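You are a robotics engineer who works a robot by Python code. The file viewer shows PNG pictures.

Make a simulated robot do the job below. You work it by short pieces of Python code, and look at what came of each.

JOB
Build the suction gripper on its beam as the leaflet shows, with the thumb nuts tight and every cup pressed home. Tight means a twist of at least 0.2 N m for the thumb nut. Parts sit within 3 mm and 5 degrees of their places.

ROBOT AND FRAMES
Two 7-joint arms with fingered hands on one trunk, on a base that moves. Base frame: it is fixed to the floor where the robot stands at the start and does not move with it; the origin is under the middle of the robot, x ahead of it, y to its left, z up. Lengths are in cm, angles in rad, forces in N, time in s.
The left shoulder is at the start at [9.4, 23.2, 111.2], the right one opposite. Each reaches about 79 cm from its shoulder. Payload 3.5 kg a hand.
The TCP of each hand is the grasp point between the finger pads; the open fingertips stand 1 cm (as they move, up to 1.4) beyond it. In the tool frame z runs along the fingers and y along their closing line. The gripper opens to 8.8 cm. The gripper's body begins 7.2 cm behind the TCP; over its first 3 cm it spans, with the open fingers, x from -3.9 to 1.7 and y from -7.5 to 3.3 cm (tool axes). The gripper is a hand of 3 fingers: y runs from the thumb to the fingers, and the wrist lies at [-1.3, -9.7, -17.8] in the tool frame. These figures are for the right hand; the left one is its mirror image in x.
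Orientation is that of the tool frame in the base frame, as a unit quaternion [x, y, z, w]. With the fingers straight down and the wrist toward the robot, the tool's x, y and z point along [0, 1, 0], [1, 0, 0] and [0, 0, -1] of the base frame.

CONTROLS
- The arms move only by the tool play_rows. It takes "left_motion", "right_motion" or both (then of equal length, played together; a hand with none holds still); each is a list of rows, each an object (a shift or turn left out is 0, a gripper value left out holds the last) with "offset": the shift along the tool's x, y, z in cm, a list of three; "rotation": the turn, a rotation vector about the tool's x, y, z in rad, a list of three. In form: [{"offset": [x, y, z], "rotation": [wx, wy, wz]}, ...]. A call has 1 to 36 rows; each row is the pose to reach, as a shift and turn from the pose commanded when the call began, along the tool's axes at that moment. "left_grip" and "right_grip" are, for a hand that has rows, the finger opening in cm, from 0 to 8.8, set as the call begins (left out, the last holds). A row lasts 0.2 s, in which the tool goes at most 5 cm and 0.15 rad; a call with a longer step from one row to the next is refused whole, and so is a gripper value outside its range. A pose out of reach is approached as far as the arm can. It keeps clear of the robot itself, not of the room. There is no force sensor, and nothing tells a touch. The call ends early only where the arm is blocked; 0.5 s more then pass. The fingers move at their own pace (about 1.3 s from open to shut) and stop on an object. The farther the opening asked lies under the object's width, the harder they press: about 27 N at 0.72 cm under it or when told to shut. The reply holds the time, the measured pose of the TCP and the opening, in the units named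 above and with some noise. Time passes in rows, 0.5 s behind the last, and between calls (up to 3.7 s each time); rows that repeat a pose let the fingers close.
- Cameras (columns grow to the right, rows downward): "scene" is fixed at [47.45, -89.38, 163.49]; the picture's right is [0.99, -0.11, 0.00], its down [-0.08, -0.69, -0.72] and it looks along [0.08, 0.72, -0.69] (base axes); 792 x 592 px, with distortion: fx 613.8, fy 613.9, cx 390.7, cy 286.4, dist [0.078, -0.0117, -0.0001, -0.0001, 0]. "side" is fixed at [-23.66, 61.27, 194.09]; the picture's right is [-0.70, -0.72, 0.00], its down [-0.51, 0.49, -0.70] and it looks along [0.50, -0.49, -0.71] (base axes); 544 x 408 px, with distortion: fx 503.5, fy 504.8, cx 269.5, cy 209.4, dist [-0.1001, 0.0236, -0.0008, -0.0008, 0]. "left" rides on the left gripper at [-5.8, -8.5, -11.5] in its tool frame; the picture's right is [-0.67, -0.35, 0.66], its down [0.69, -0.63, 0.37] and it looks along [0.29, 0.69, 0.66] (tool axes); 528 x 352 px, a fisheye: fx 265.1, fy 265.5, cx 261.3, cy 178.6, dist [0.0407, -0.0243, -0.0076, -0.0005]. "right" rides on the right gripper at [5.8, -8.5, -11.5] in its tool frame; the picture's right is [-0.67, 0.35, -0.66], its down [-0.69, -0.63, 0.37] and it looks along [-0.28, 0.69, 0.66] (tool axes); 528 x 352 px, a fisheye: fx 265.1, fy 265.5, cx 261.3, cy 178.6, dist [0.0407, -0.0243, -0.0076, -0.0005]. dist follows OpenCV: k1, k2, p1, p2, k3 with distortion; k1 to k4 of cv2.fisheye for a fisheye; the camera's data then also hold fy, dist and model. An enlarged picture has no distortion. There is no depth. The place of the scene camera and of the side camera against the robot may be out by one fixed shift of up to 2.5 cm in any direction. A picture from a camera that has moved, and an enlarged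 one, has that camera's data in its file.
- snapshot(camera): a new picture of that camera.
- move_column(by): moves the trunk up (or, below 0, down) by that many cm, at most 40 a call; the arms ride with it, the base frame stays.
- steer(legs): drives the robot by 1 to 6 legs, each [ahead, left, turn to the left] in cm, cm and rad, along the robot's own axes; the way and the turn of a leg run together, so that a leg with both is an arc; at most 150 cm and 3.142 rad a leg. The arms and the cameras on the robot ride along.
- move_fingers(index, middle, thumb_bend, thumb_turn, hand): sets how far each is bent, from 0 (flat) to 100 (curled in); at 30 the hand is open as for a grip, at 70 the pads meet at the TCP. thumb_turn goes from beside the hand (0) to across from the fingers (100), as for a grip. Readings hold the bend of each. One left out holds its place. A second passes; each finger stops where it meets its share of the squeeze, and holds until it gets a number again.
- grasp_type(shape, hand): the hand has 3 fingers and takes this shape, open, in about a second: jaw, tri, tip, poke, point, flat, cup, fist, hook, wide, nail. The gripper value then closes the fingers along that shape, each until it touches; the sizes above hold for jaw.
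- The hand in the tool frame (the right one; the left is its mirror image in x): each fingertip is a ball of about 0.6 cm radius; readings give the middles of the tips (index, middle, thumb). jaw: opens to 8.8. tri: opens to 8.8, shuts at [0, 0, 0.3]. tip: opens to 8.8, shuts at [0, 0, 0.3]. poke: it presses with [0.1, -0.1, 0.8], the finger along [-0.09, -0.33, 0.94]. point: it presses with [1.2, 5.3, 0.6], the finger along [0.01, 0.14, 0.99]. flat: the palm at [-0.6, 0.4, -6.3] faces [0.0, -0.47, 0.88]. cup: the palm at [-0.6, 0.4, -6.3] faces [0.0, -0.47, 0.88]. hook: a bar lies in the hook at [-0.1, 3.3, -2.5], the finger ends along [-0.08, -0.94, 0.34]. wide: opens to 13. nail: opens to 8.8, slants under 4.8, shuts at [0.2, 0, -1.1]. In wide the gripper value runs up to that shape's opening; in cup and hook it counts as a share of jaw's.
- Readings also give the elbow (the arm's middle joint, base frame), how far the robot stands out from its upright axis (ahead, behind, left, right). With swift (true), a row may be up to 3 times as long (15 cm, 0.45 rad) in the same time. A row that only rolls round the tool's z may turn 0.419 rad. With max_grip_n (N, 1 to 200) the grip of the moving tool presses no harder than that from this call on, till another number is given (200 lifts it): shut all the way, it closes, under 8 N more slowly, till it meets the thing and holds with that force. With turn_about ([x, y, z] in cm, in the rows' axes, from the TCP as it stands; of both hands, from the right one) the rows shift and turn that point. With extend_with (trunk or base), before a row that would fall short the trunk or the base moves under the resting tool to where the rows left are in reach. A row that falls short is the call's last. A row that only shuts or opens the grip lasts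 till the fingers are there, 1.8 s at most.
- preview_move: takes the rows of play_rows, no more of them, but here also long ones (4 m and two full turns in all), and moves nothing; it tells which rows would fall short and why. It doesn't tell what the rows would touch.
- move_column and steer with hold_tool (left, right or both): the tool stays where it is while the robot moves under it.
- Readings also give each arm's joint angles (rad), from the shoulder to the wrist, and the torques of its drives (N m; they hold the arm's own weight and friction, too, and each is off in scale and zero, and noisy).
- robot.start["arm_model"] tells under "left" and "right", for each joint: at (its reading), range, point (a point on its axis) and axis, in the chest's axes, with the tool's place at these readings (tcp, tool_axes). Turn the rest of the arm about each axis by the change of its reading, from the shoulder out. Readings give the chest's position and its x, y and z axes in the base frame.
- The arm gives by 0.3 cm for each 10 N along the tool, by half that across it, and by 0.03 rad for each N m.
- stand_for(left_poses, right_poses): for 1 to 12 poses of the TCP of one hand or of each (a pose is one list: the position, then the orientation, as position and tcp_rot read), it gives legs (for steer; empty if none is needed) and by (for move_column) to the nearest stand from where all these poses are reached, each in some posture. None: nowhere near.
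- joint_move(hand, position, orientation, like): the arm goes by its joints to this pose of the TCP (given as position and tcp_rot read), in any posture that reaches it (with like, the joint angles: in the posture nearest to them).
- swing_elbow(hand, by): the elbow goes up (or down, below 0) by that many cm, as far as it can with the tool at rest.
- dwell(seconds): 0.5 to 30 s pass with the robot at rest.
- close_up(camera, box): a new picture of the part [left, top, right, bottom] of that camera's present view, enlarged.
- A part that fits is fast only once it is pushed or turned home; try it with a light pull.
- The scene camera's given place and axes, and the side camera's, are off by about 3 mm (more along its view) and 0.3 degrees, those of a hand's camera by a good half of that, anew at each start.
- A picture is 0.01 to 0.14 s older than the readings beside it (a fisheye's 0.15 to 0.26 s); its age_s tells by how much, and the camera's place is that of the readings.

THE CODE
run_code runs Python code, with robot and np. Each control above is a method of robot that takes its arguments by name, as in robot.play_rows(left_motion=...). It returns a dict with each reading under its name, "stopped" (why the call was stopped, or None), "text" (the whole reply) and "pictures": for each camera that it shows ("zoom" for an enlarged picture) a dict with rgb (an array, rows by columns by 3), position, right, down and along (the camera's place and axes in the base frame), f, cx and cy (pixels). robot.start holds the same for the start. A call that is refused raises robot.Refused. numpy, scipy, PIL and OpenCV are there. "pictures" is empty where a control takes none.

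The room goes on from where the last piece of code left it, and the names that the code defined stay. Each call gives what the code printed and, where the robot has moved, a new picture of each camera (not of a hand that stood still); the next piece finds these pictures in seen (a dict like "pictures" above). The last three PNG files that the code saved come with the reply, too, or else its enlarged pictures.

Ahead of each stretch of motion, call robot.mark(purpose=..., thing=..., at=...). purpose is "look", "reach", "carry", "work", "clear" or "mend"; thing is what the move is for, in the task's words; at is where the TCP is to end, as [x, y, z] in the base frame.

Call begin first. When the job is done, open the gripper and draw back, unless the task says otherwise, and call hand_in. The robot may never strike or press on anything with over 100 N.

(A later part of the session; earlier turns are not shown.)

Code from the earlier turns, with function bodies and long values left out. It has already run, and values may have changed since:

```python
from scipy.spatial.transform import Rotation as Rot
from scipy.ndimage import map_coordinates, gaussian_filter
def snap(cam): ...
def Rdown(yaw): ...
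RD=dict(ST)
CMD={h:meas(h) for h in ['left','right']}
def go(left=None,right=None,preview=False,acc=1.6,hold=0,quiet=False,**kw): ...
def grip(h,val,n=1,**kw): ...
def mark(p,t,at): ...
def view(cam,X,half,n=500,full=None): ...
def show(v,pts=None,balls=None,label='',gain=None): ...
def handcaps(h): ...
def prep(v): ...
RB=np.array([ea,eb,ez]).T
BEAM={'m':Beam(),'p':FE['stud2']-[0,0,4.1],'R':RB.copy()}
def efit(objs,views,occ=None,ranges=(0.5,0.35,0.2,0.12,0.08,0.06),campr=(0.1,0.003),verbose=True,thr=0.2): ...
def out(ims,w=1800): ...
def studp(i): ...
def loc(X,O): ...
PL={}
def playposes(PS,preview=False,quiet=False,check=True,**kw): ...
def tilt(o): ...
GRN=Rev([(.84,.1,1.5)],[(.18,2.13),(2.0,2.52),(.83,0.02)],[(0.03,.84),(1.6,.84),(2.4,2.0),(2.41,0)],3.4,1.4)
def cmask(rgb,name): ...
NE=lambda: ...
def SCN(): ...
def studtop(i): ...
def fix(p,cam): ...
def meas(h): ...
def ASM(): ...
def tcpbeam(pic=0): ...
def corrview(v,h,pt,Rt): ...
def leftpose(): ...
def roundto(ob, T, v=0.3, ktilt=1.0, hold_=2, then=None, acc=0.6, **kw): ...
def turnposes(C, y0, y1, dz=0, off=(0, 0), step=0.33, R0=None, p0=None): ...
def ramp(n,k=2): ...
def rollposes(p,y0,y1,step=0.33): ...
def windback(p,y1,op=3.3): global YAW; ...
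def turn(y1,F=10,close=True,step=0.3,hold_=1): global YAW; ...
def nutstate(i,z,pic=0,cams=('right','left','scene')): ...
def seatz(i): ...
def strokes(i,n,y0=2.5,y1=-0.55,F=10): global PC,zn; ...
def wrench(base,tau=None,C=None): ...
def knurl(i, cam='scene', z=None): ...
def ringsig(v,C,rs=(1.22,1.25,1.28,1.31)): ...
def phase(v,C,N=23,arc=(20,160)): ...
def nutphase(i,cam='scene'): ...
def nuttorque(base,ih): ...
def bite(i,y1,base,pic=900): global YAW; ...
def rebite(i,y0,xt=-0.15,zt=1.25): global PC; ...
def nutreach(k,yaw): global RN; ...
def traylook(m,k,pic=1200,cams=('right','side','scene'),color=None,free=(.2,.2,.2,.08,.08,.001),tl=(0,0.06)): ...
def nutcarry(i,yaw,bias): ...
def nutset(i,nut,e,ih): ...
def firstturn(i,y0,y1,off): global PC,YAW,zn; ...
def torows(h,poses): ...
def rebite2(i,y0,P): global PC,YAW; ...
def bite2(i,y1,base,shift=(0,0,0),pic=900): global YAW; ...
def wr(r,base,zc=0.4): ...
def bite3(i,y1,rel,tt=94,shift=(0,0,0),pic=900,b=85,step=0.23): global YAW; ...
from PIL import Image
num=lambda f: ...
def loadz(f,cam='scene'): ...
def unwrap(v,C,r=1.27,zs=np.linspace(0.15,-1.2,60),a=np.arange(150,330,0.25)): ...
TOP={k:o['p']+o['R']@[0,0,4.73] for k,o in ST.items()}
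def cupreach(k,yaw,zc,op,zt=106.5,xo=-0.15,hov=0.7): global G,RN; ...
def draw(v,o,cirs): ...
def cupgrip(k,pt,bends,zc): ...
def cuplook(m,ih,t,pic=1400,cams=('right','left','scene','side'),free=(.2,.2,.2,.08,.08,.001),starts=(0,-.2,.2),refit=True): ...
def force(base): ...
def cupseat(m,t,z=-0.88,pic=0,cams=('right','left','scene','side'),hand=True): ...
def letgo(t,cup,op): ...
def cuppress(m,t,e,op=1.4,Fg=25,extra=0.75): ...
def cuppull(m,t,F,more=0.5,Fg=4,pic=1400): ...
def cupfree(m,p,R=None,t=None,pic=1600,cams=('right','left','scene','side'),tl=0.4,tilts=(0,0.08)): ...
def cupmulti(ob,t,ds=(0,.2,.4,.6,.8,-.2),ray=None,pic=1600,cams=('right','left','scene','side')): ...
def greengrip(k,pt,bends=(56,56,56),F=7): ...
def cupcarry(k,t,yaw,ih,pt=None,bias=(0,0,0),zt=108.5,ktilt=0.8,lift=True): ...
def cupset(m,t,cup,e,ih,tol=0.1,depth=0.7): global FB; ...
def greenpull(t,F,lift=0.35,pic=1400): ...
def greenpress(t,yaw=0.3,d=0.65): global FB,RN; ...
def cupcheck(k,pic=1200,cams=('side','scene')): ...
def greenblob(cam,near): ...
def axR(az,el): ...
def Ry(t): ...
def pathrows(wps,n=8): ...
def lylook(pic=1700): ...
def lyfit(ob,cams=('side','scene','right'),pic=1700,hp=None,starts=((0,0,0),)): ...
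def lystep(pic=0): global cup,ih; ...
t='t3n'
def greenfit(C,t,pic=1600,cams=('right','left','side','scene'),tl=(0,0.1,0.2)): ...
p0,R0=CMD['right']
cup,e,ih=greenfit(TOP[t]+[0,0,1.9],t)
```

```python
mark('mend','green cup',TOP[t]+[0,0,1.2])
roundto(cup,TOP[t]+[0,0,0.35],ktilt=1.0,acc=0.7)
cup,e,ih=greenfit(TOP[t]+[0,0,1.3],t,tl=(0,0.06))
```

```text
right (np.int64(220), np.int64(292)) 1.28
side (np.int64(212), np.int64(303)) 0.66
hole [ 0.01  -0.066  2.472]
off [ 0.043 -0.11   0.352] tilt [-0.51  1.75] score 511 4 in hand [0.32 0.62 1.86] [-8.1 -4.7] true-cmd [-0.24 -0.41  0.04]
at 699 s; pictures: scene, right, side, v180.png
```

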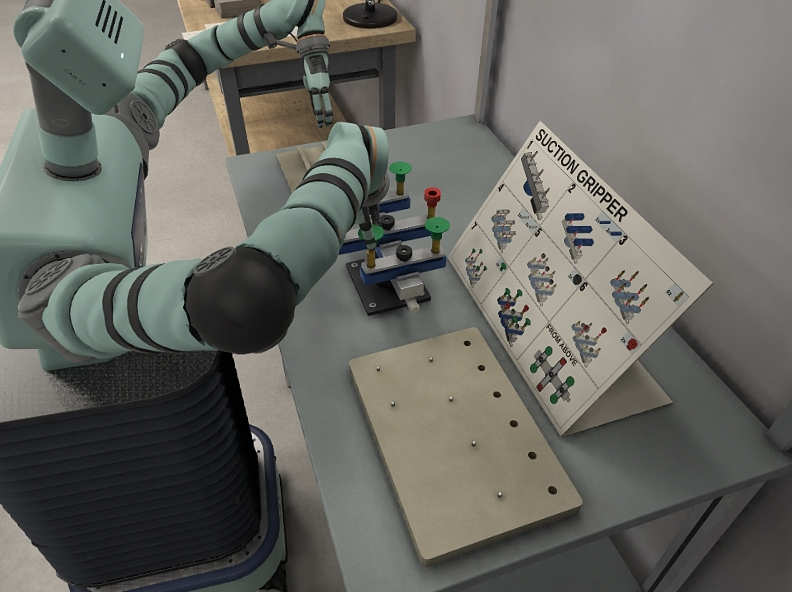

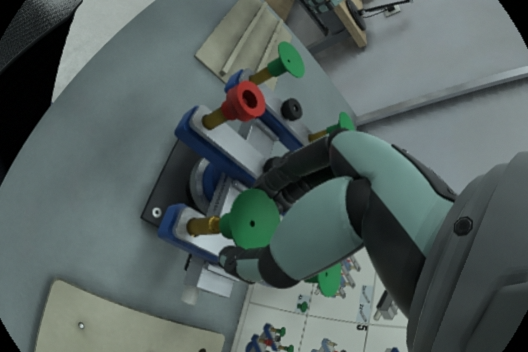

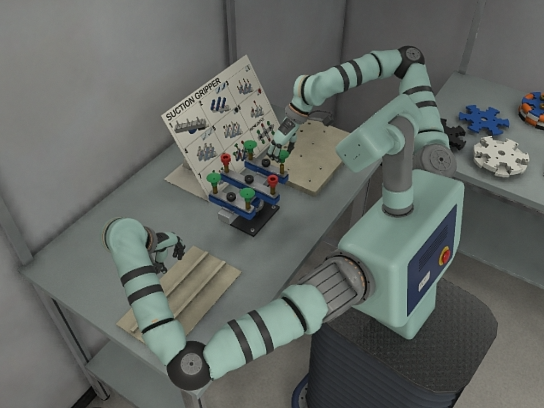

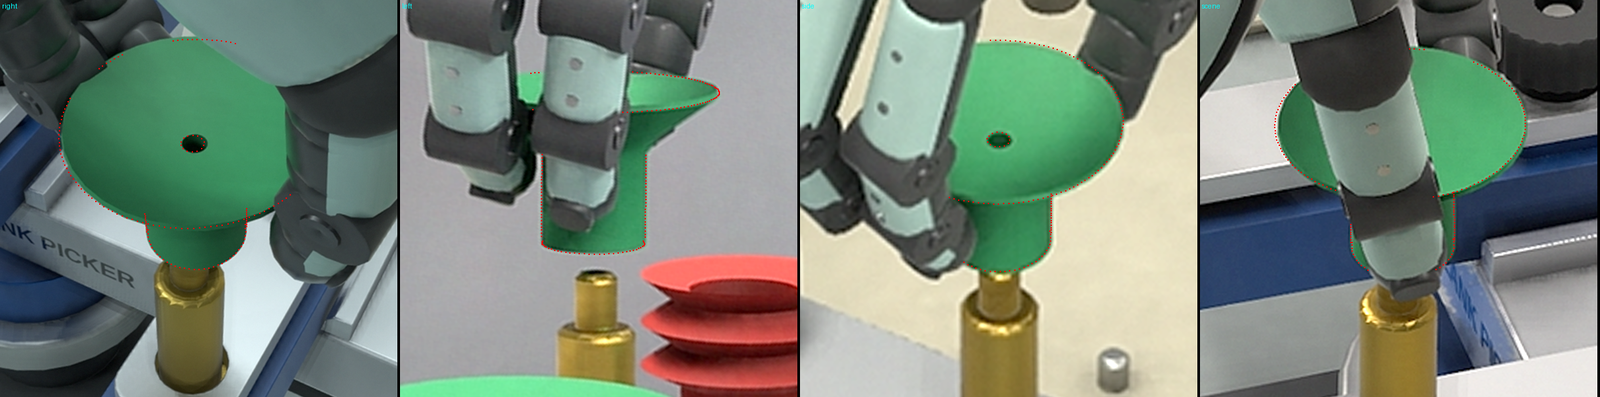

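```python
roundto(cup,TOP[t]+[0,0,0.16]+RB@(e*[.4,.4,0]),ktilt=0.3)
cup,e,ih=greenfit(TOP[t]+[0,0,1.1],t,tl=(0,0.05),pic=0)
if np.hypot(*e[:2])<0.12:
    roundto(cup,TOP[t]+[0,0,0.05]+RB@(e*[.6,.6,0]),ktilt=0.0,then=(0.7,0.22))
    cup,e,ih=greenfit(TOP[t]+[0,0,0.4],t,tl=(0,0.05))
else:out([Image.fromarray(view('side',TOP[t],3,400)['rgb'])],400)
```

```text
right (np.int64(218), np.int64(293)) 1.32
side (np.int64(213), np.int64(301)) 0.7
hole [ 0.009 -0.048  2.253]
off [ 0.034 -0.08   0.125] tilt [0.21 0.91] score 530 4 in hand [0.27 0.61 1.89] [-8.6 -4.9] true-cmd [-0.26 -0.44  0.03]
right (np.int64(207), np.int64(283)) 1.29
side (np.int64(213), np.int64(296)) 0.7
hole [0.034 0.019 1.597]
off [-0.029  0.015 -0.51 ] tilt [2.42 0.57] score 526 4 in hand [0.32 0.36 1.61] [-10.9  -4.4] true-cmd [-0.21 -0.17 -0.13]
at 702 s; pictures: scene, right, side, v181.png
```

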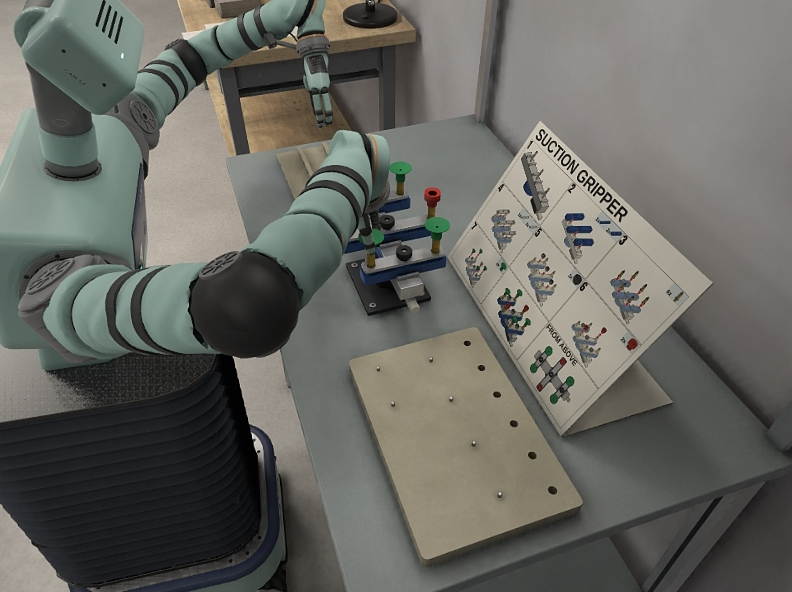

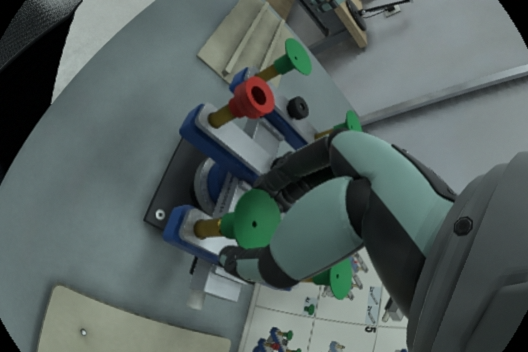

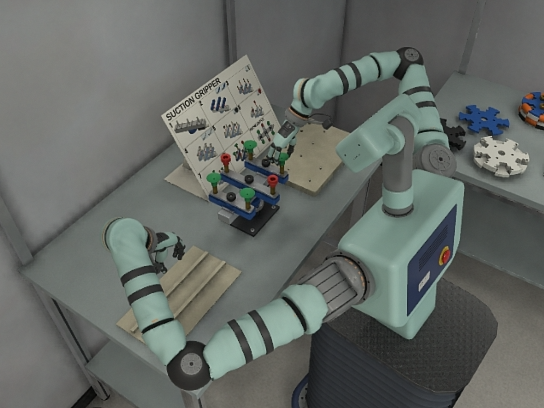

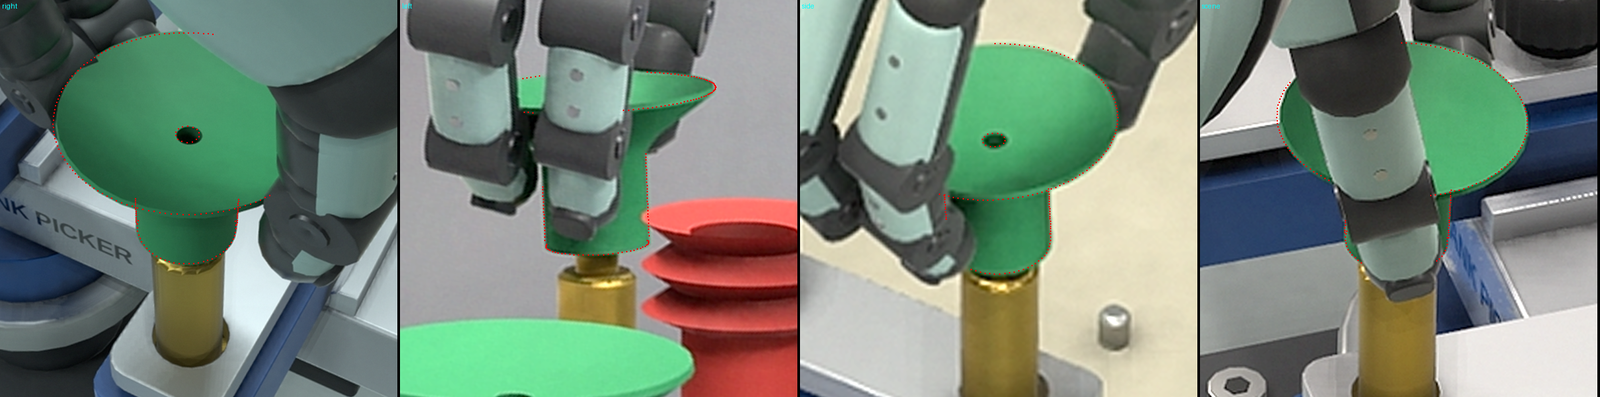

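```python
mark('work','green cup',TOP[t]+[0,0,2]);off=np.array([-0.25,-0.28,0])
grip('right',5.4,max_grip_n=10,quiet=True);print(RD['right_opening'],RD['right_fingertips'])
RN=Rdown(1.5);P=TOP[t]+[0,0,-0.8+3.33]-RN@np.array([-0.15,0,0])-off
go(right=[(P+[0,0,0.85],RN,0.8)],acc=0.9,quiet=True);FB=np.array(RD['right_joint torques'])
cup,e=cupseat(GRN,t,pic=1400)
```

```text
5.25 [[0.5, 3.35, 0.36], [-0.92, 3.19, 0.34], [-0.05, -3.36, 0.22]]
   cup [-0.002 -0.025 -0.8  ] tilt [-0.15  1.36] [698, 673, 572] 4 in hand [-0.13 -0.1   4.01] true-cmd [-0.28 -0.19 -0.18]
at 705 s; pictures: scene, right, side, v182.png
```

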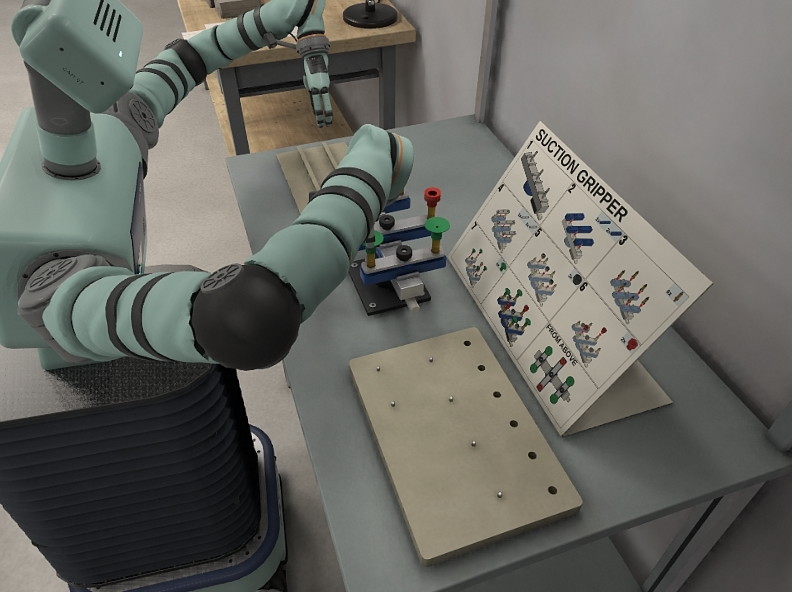

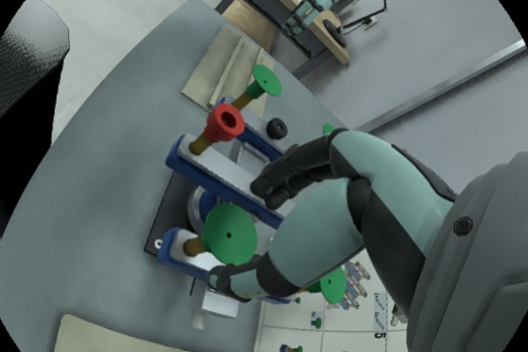

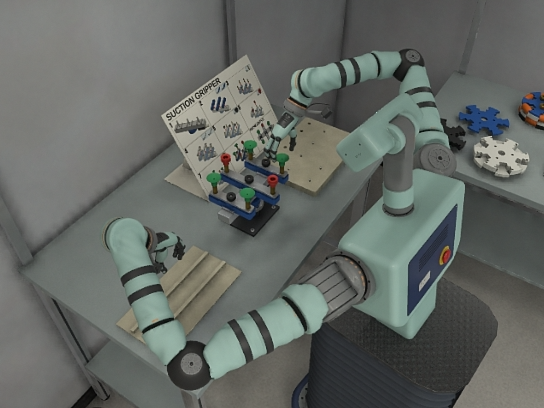

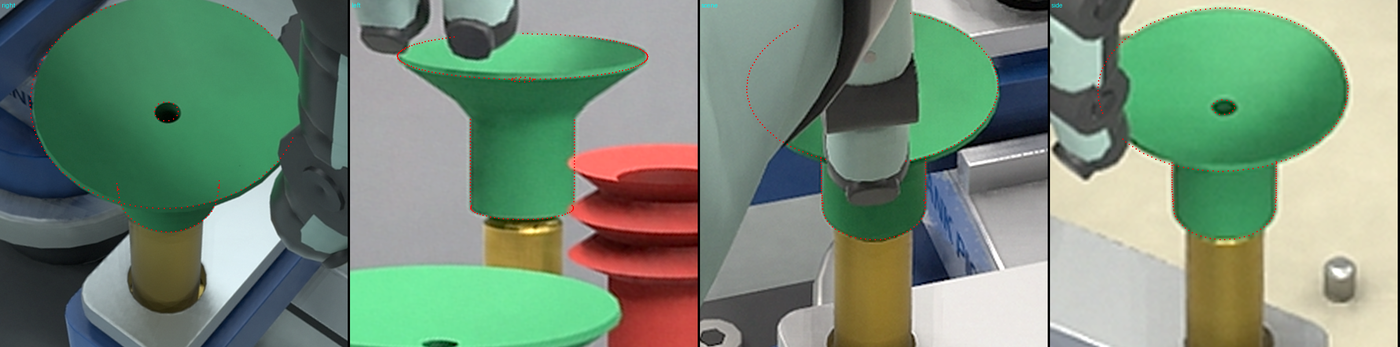

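```python
pt,Rt=tcpbeam();ih=Rt.T@(cup['p']-pt);p0=CMD['right'][0];p1=p0+RN@(ih-[-0.15,0,3.33])*[.8,.8,1];d=0.68
playposes({'right':[(p0+(p1-p0)*f,RN) for f in (0.05,0.2,0.45,0.75,1)]+[(p1-[0,0,d*f],RN) for f in (0.35,0.65,0.9,1)]},right_grip=0.5,max_grip_n=25,quiet=True)
F=force(FB);print('press',F,RD['right_fingertips']);cup,e=cupseat(GRN,t)
p0,R0=CMD['right'];P=TOP[t]+[0,0,-0.92+2.8]-R0@np.array([-0.15,0,0])-np.array([-0.25,-0.28,0.1]);pu=p0+[0,0,-F[2]*0.035+0.35];mark('work','green cup',P)
playposes({'right':[(p0+(pu-p0)*f,R0) for f in (0.6,1)]},quiet=True)
playposes({'right':[(pu+(P-pu)*f,R0) for f in (0,0,0.08,0.3,0.6,0.88,1,1)]},right_grip=5.0,quiet=True);B=np.array(RD['right_joint torques'])
cup,e=cupseat(GRN,t,pic=1500);print('by reading',(meas('right')[1].T@(cup['p']-meas('right')[0])).round(2))
```

```text
press [  0.8   3.1 -13.7] [[0.46, 0.85, 0.31], [-0.93, 0.79, 0.31], [-0.07, -0.99, 0.17]]
   cup [-0.026  0.025 -0.919] tilt [ 0.24 -0.56] [568, 569, 231] 4 in hand [-0.2   0.06  3.55] true-cmd [-0.34 -0.24  0.61]
   cup [-0.031  0.03  -0.911] tilt [0.87 0.16] [573, 572, 212] 4 in hand [0.02 0.13 2.8 ] true-cmd [-0.15 -0.39  0.11]
by reading [ 0.01 -0.1   2.63]
at 711 s; pictures: scene, right, side, v183.png
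```

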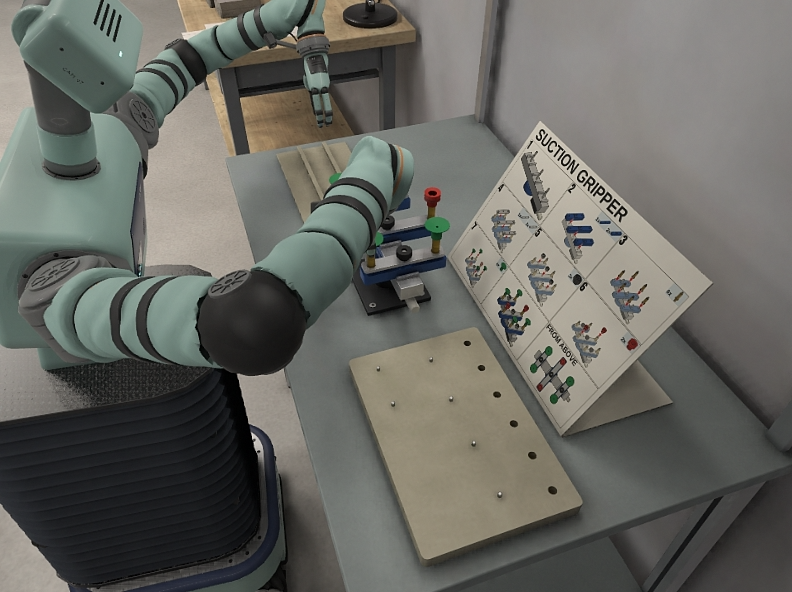

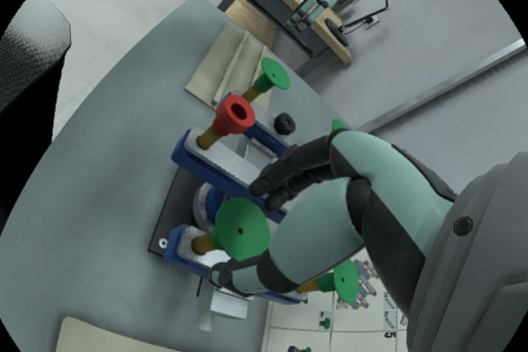

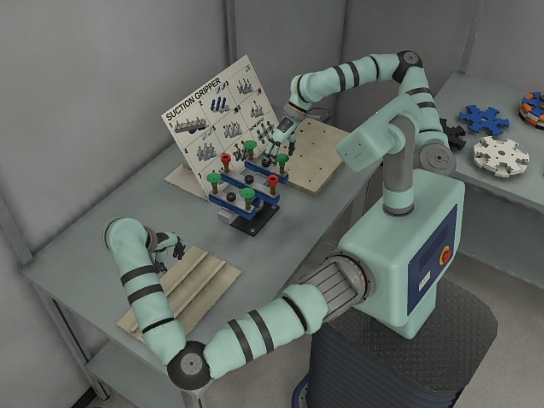

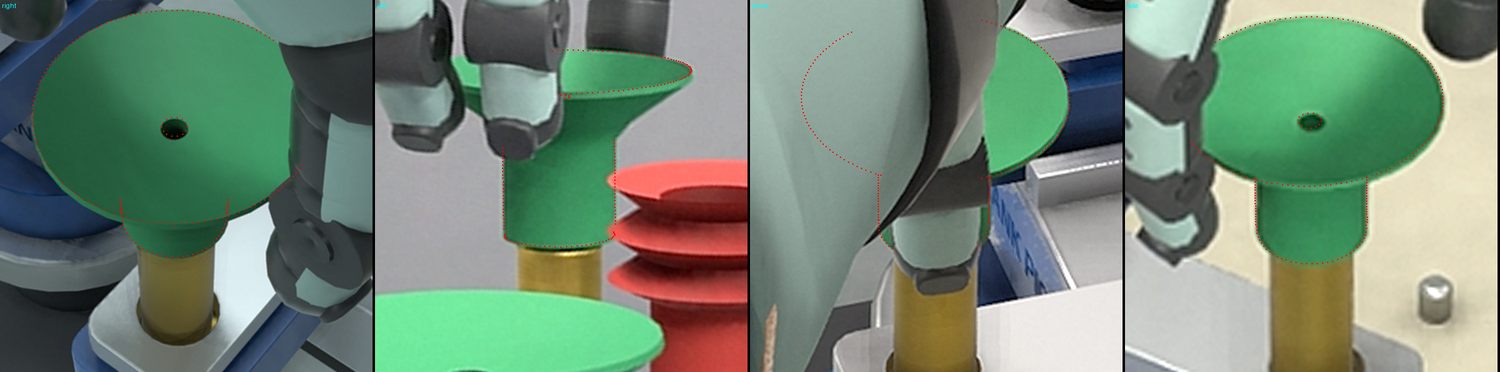

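```python
P,R0=CMD['right']
playposes({'right':[(P,R0)]*5+[(P+[0,0,d],R0) for d in (0.12,0.24,0.3)]},right_grip=3.4,max_grip_n=4,quiet=True)
print('pull',force(B),RD['right_fingertips'],RD['right_opening']);cup,e=cupseat(GRN,t,pic=1500)
```

```text
pull [0.6 0.5 2.6] [[0.52, 2.39, 0.26], [-0.85, 2.47, 0.3], [0.04, -2.44, 0.21]] 3.57
   cup [-0.029  0.032 -0.913] tilt [ 1.  -0.2] [516, 513, 207] 4 in hand [-0.17  0.05  2.86] true-cmd [-0.34 -0.3  -0.13]
at 714 s; pictures: scene, right, side, v184.png
```

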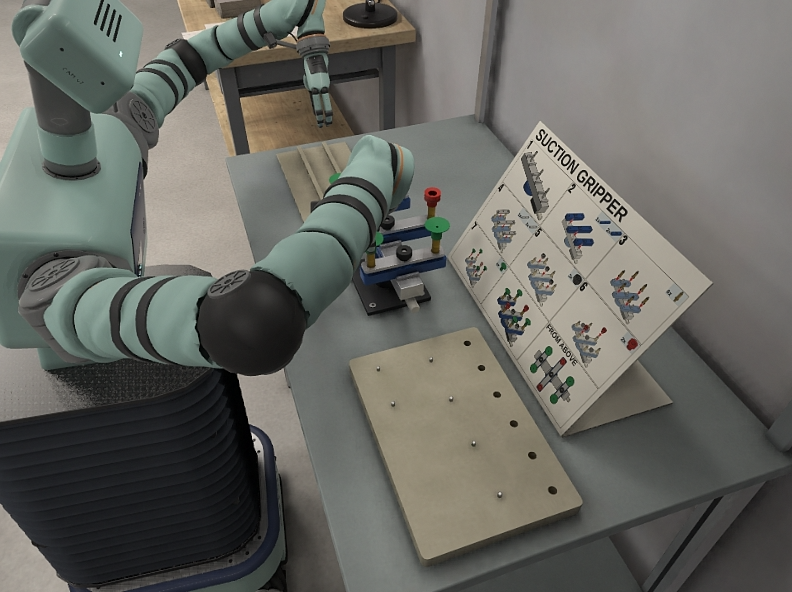

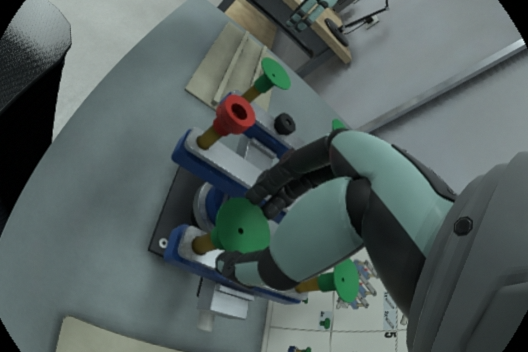

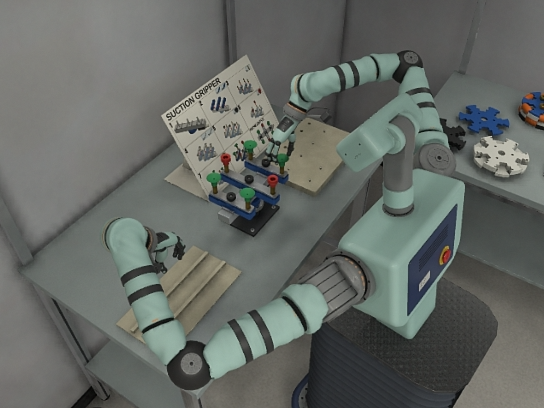

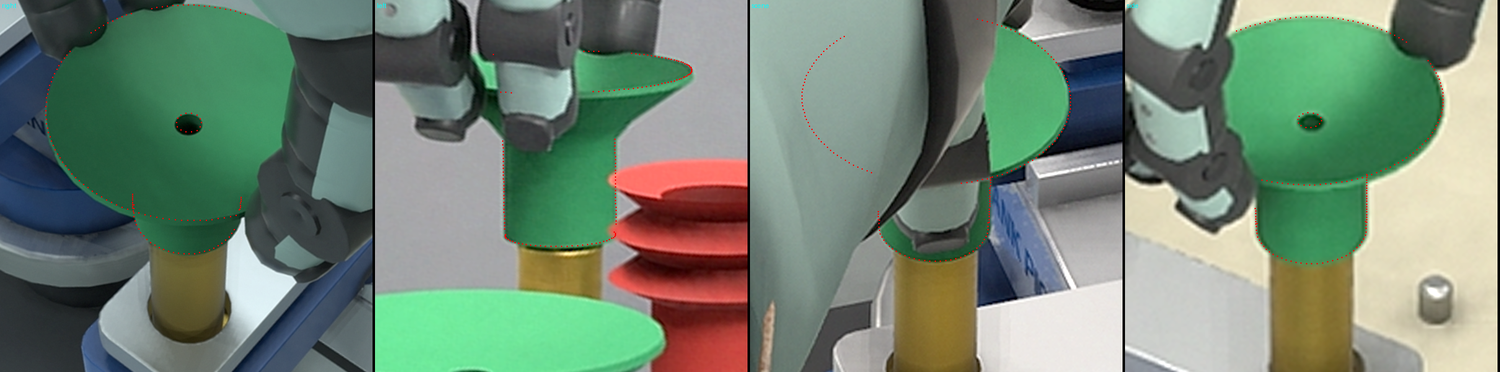

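```python
p1,R0=CMD['right']
playposes({'right':[(p1+[0,0,d],R0) for d in (0.12,0.25)]},quiet=True)
print('pull',force(B),RD['right_fingertips'],RD['right_opening']);cup,e=cupseat(GRN,t,pic=1500)
```

```text
pull [-0.4 -0.5 -0.6] [[0.45, 2.13, 0.21], [-0.87, 2.22, 0.3], [0.01, -2.02, 0.2]] 3.24
   cup [-0.03   0.03  -0.913] tilt [ 0.73 -0.44] [525, 526, 218] 4 in hand [-0.03  0.1   3.15] true-cmd [-0.2  -0.37 -0.09]
at 715 s; pictures: scene, right, side, v185.png
```

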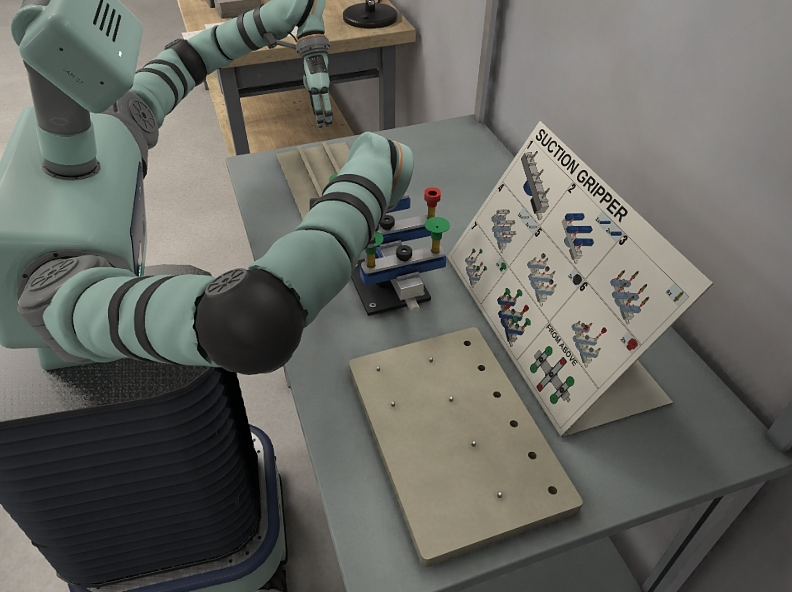

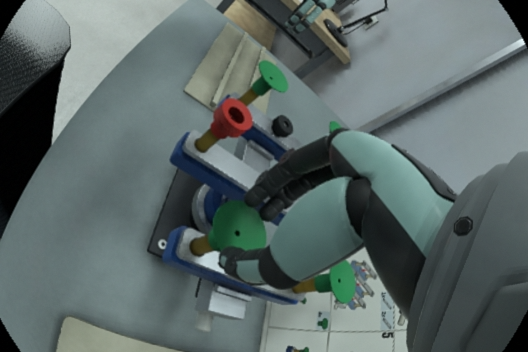

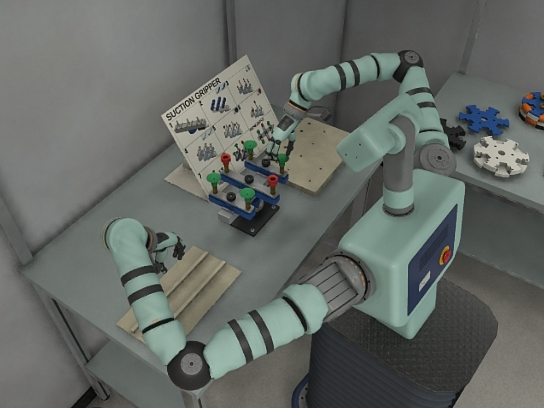

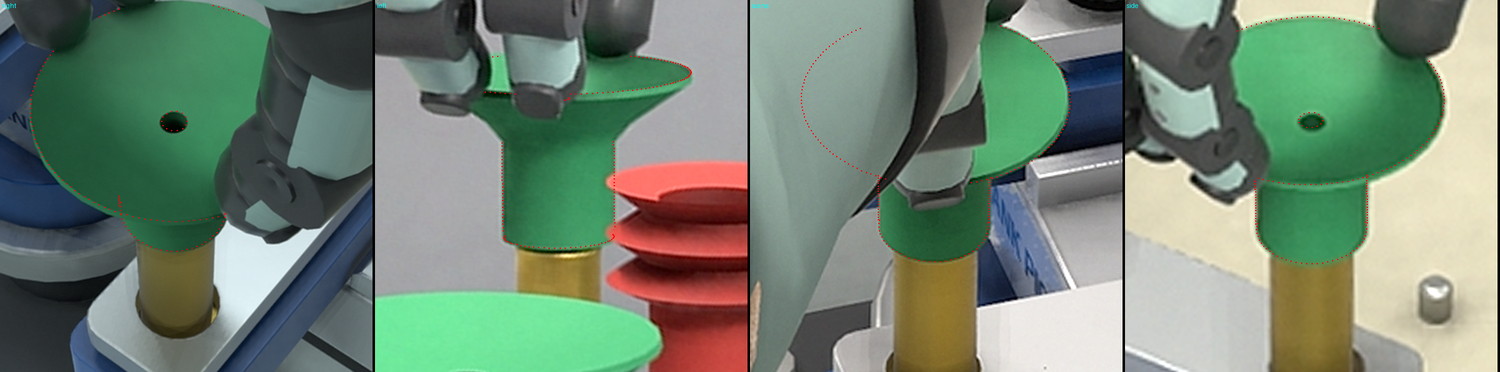

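```python
PL['ct3n']=dict(cup,free=None)
p0,R0=CMD['right'];E=np.array([49,-36,108.]);mark('clear','green cup',E)
wp=[(p0+[0,0,4],R0,2.5,2.5),(E,Rdown(1.2),4)]
go(right=wp,acc=1.3,hold=1,right_grip=7.5)
ims=[]
for t in ['t1f','t1n','t2f','t2n','t3f','t3n']:
    print(t,end='');cupseat(PL['c'+t]['m'],t,cams=('left','scene','side'),hand=False)
C=studtop(2)+[0,0,0.5]
out([Image.fromarray(np.clip(view(c,C,14,900)['rgb']*1.2,0,255).astype(np.uint8)) for c in ('scene','side')],1800)
```

```text
right t 716.9 pos [ 48.64 -36.13 108.08] err [-0.36 -0.13  0.08] [ 3. -5.  5.] open 7.65 q [ 2.18  1.9  -1.61  2.14  2.64 -1.31 -0.1 ] tips [[0.5, 4.3, 0.27], [-1.03, 4.31, 0.36], [0.0, -4.46, 0.24]]
t1f   cup [ 0.004  0.018 -0.887] tilt [ 0.   -0.57] [706, 679, 310] 3 in hand [ 2.77 39.16  6.91] true-cmd [-0.36 -0.13  0.08]
t1n   cup [ 0.007 -0.006 -0.887] tilt [ 0.19 -0.35] [673, 685, 194] 3 in hand [11.83 33.02  6.85] true-cmd [-0.36 -0.13  0.08]
t2f   cup [ 0.01   0.025 -0.931] tilt [-0.06  0.11] [983, 936, 503] 3 in hand [-4.22 33.35  6.93] true-cmd [-0.36 -0.13  0.08]
t2n   cup [-0.018  0.016 -0.926] tilt [-0.07  0.24] [938, 499, 434] 3 in hand [ 9.26 24.73  6.85] true-cmd [-0.36 -0.13  0.08]
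t3f   cup [-0.01   0.014 -0.888] tilt [ 0.06 -0.04] [685, 664, 357] 3 in hand [-6.71 24.97  6.88] true-cmd [-0.36 -0.13  0.08]
t3n   cup [-0.021  0.036 -0.91 ] tilt [-0.13  0.04] [630, 618, 239] 3 in hand [ 2.5  19.02  6.82] true-cmd [-0.36 -0.13  0.08]
at 717 s; pictures: scene, right, side, v186.png
```

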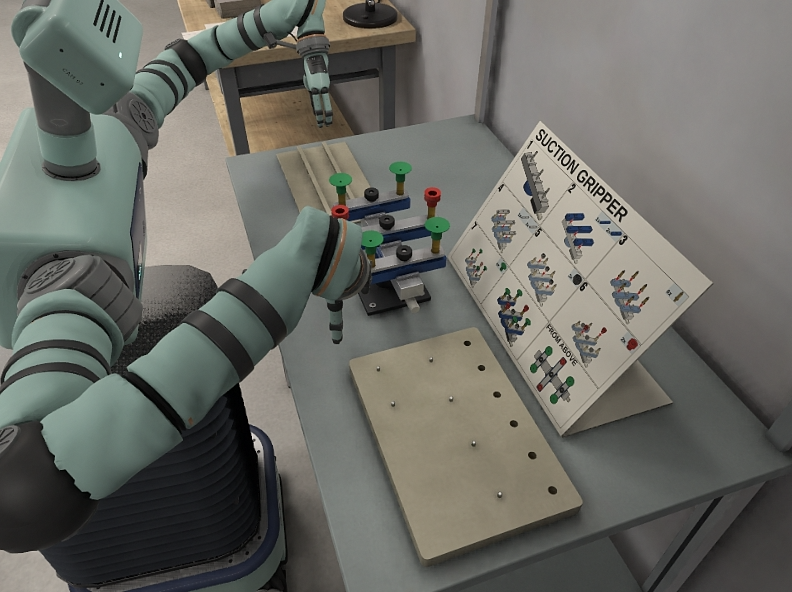

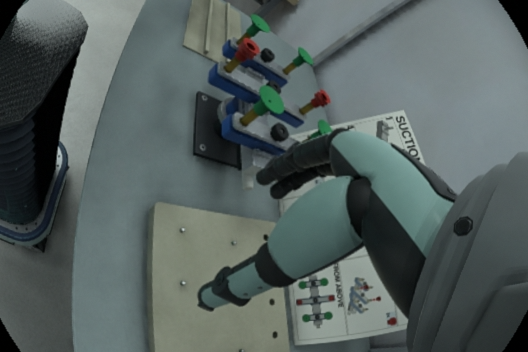

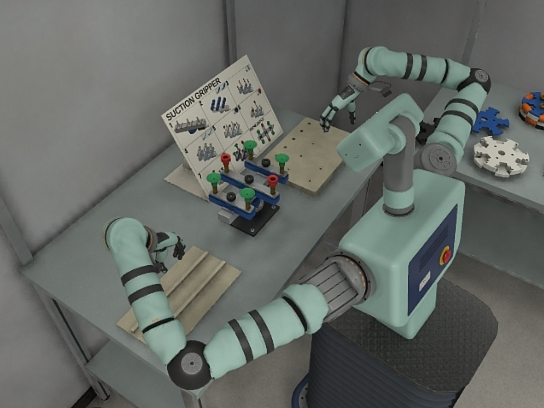

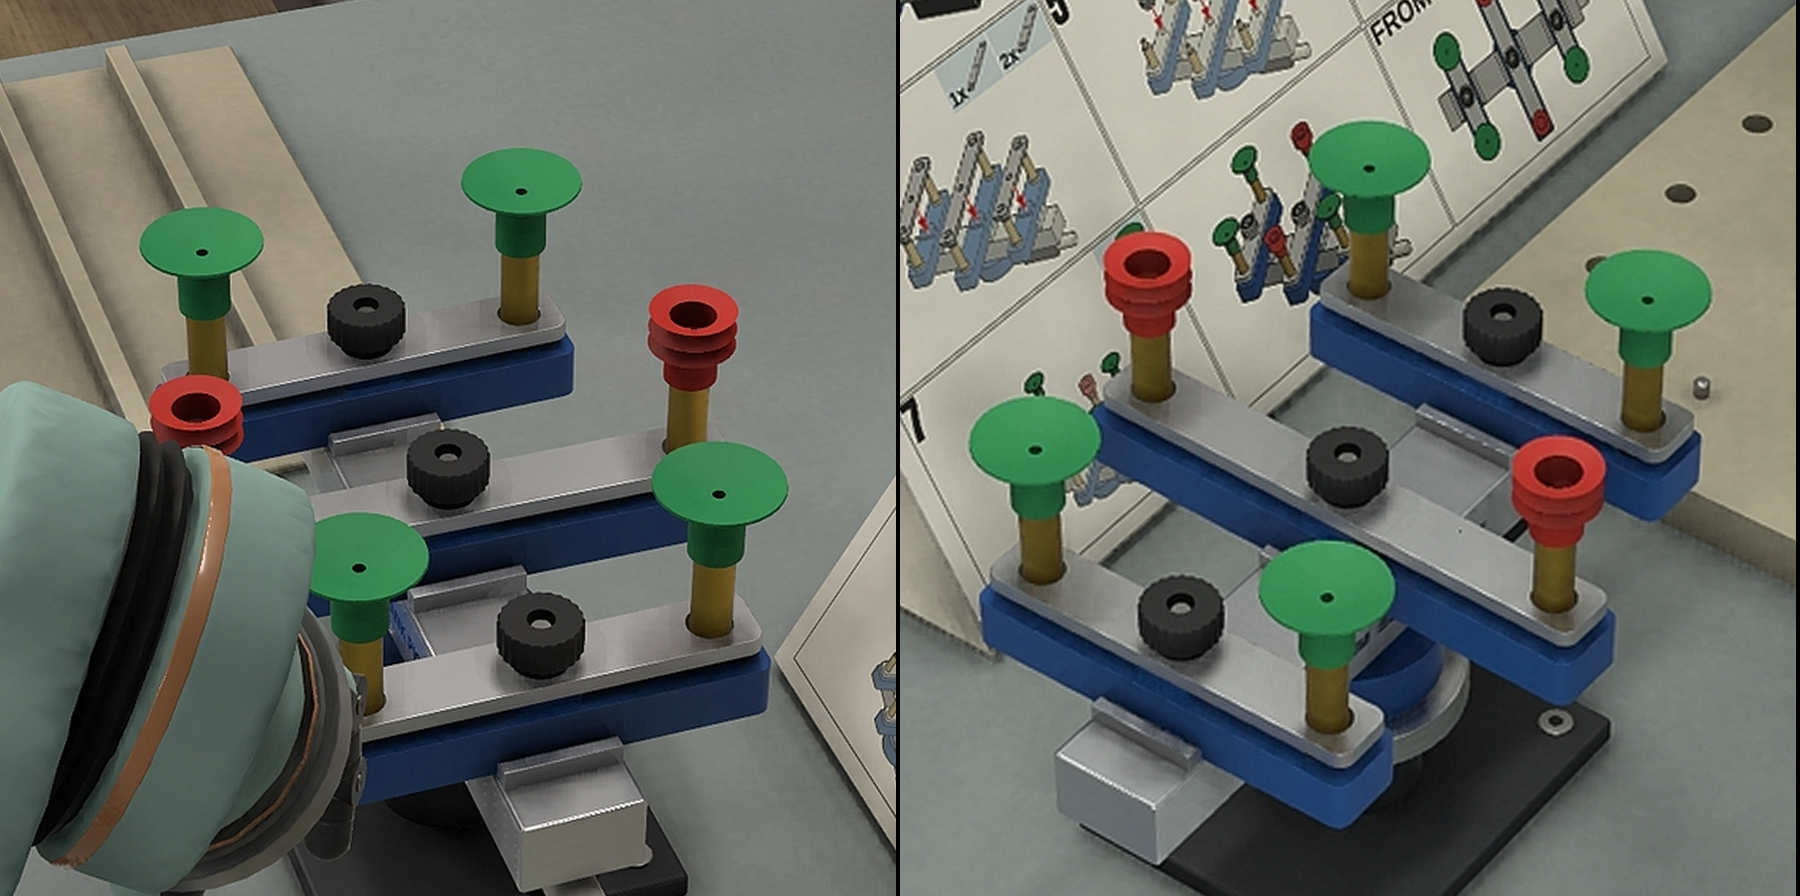

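```python
for i in (1,2,3):print('nut',i,nutphase(i))
print([k for k in PL])
occ=handcaps('right');pL=leftpose()
for k in [k for k in PL if k[0] in 'asn']:
    o=dict(PL[k],free=[.1,.1,.1,.02,.02,.02]);C=o['p']+o['R']@o['m'].c;h=min(o['m'].size,10);V=[view('scene',C,h,800),view('side',C,h,800),corrview(view('left',C,h,800),'left',*pL)]
    ex=[dict(x,free=None,noedge=1) for x in [BEAM]+[PL[j] for j in PL if j!=k]]
    vs,nu=efit([o]+ex,V,occ,ranges=(.15,.1,.06,.05),campr=(.01,.0003),verbose=False,thr=0.14)
    i=int(np.argmin([np.linalg.norm((o['p']-studp(j))[:2]) for j in (1,2,3)]))+1
    print(k,'vs stud',i,loc(o['p'],studtop(i)),'moved',(o['p']-PL[k]['p']).round(2),np.degrees(Rot.from_matrix(o['R']@RB.T).as_rotvec()).round(1),round(o['score']))
a0=robot.start['pictures']['scene']['rgb'];a1=snap('scene')['rgb'];out([Image.fromarray(a0),Image.fromarray(a1)],1584)
```

```text
nut 1 (7.98, 0.051)
nut 2 (14.81, 0.064)
nut 3 (14.87, 0.059)
['a3', 'a2', 'a1', 't1f', 't1n', 't2f', 't2n', 't3n', 't3f', 'p3', 'p2', 'p1', 'n1', 'n2', 'n3', 'ct2f', 'ct2n', 'ct1f', 'ct1n', 'ct3f', 'ct3n']
a3 vs stud 3 [-0.053 -0.018 -4.026] moved [ 0.01 -0.04  0.02] [-1.3 -0.2 -0.7] 226
a2 vs stud 2 [ 0.033  0.034 -4.014] moved [0.01 0.03 0.03] [ 1.4  0.3 -1.3] 273
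a1 vs stud 1 [ 0.008  0.035 -4.02 ] moved [-0.    0.02  0.01] [1.  0.2 0.5] 290
n1 vs stud 1 [ 0.013  0.008 -1.304] moved [0.01 0.01 0.  ] [-0.   0.3 -0. ] 632
n2 vs stud 2 [-0.013  0.009 -1.303] moved [-0.01  0.01  0.  ] [-0.2  0.3 -0. ] 593
n3 vs stud 3 [-0.014  0.029 -1.295] moved [-0.02  0.02  0.01] [ 0.6  0.4 -0. ] 583
at 717 s; pictures: v187.png
```

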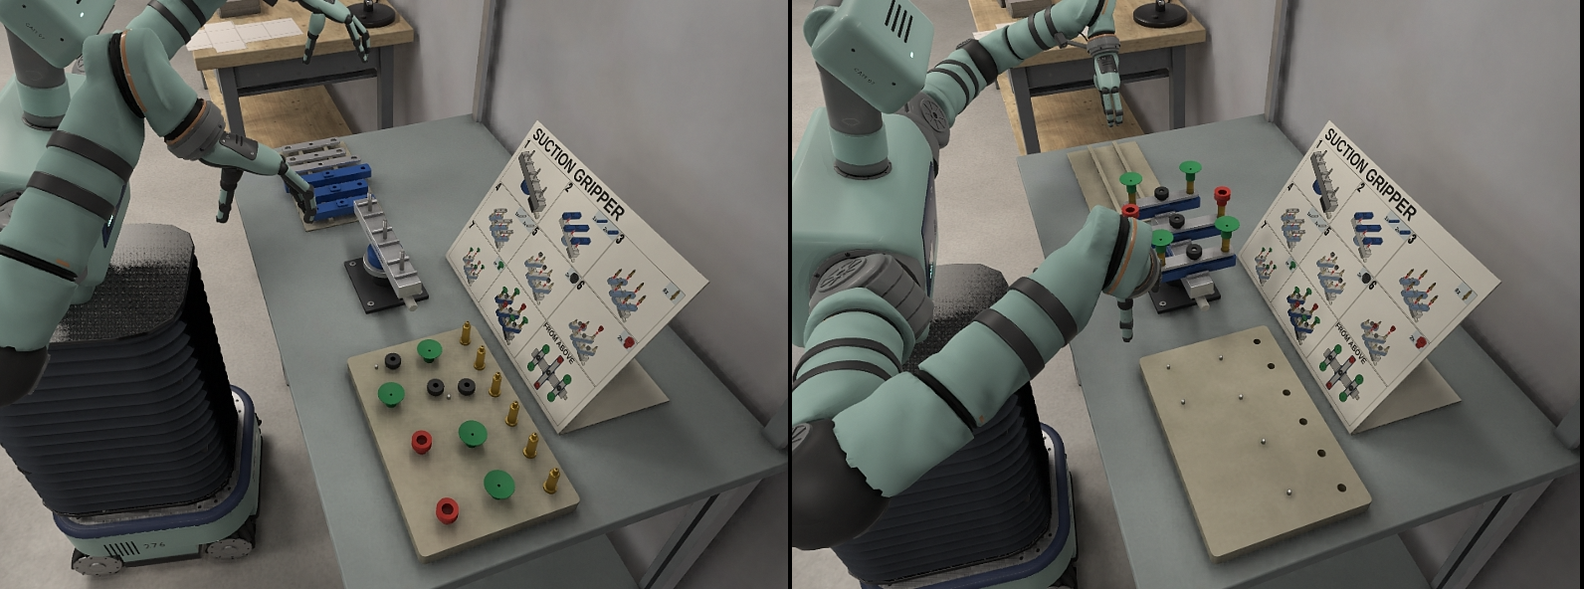

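```python
ims=[]
for k in ['p1','p2','p3']:
    o=dict(PL[k],free=[.1,.1,.1,.02,.02,.02]);C=o['p']+o['R']@o['m'].c;h=min(o['m'].size,10);V=[view('scene',C,h,800),view('side',C,h,800),corrview(view('left',C,h,800),'left',*pL)]
    ex=[dict(x,free=None,noedge=1) for x in [BEAM]+[PL[j] for j in PL if j!=k]]
    vs,nu=efit([o]+ex,V,occ,ranges=(.15,.1,.06,.05),campr=(.01,.0003),verbose=False,thr=0.14)
    i=int(k[1]);print(k,loc(o['p'],studtop(i)),'moved',(o['p']-PL[k]['p']).round(2),np.degrees(Rot.from_matrix(o['R']@RB.T).as_rotvec()).round(1),round(o['score']));ims.append(show(vs[1],vs[1]['pts']))
out(ims,1500)
```

```text
p1 [-0.032 -0.034 -1.869] moved [ 0.01 -0.02 -0.01] [-1.2 -0.3  0.6] 487
p2 [-0.005 -0.052 -1.869] moved [ 0.02 -0.04 -0.01] [-1.2 -0.2 -1.4] 501
p3 [-0.076  0.01  -1.864] moved [-0.   -0.02 -0.  ] [ 0.5 -0.1 -0.6] 452
at 717 s; pictures: v188.png
```

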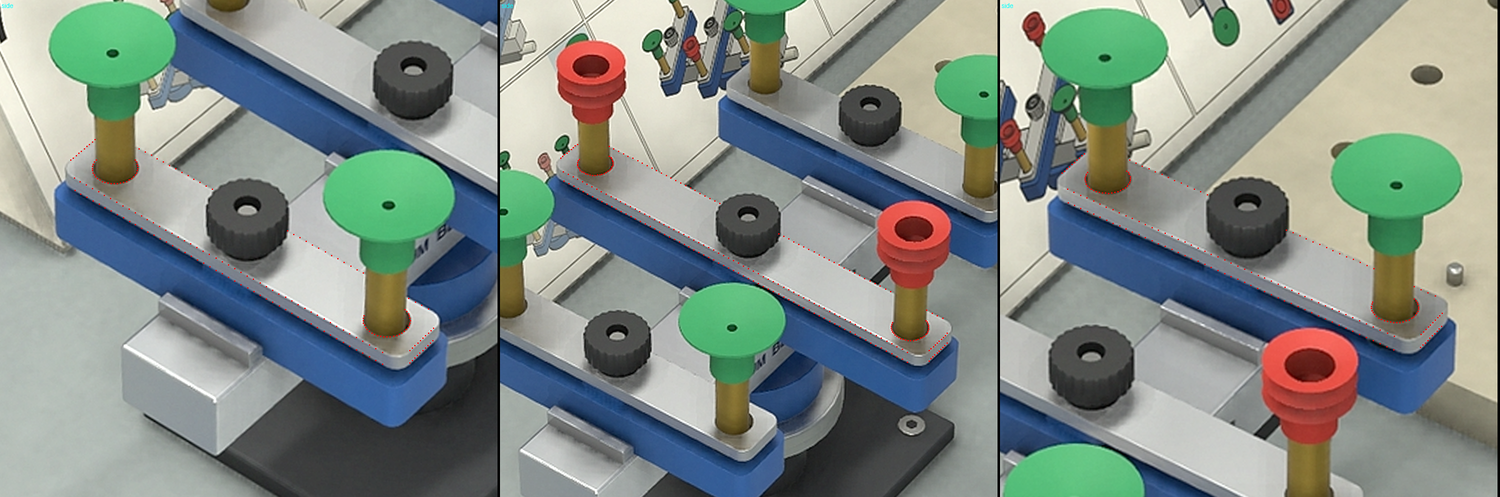

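Request:
hand_in()

```text
Handed in.
```

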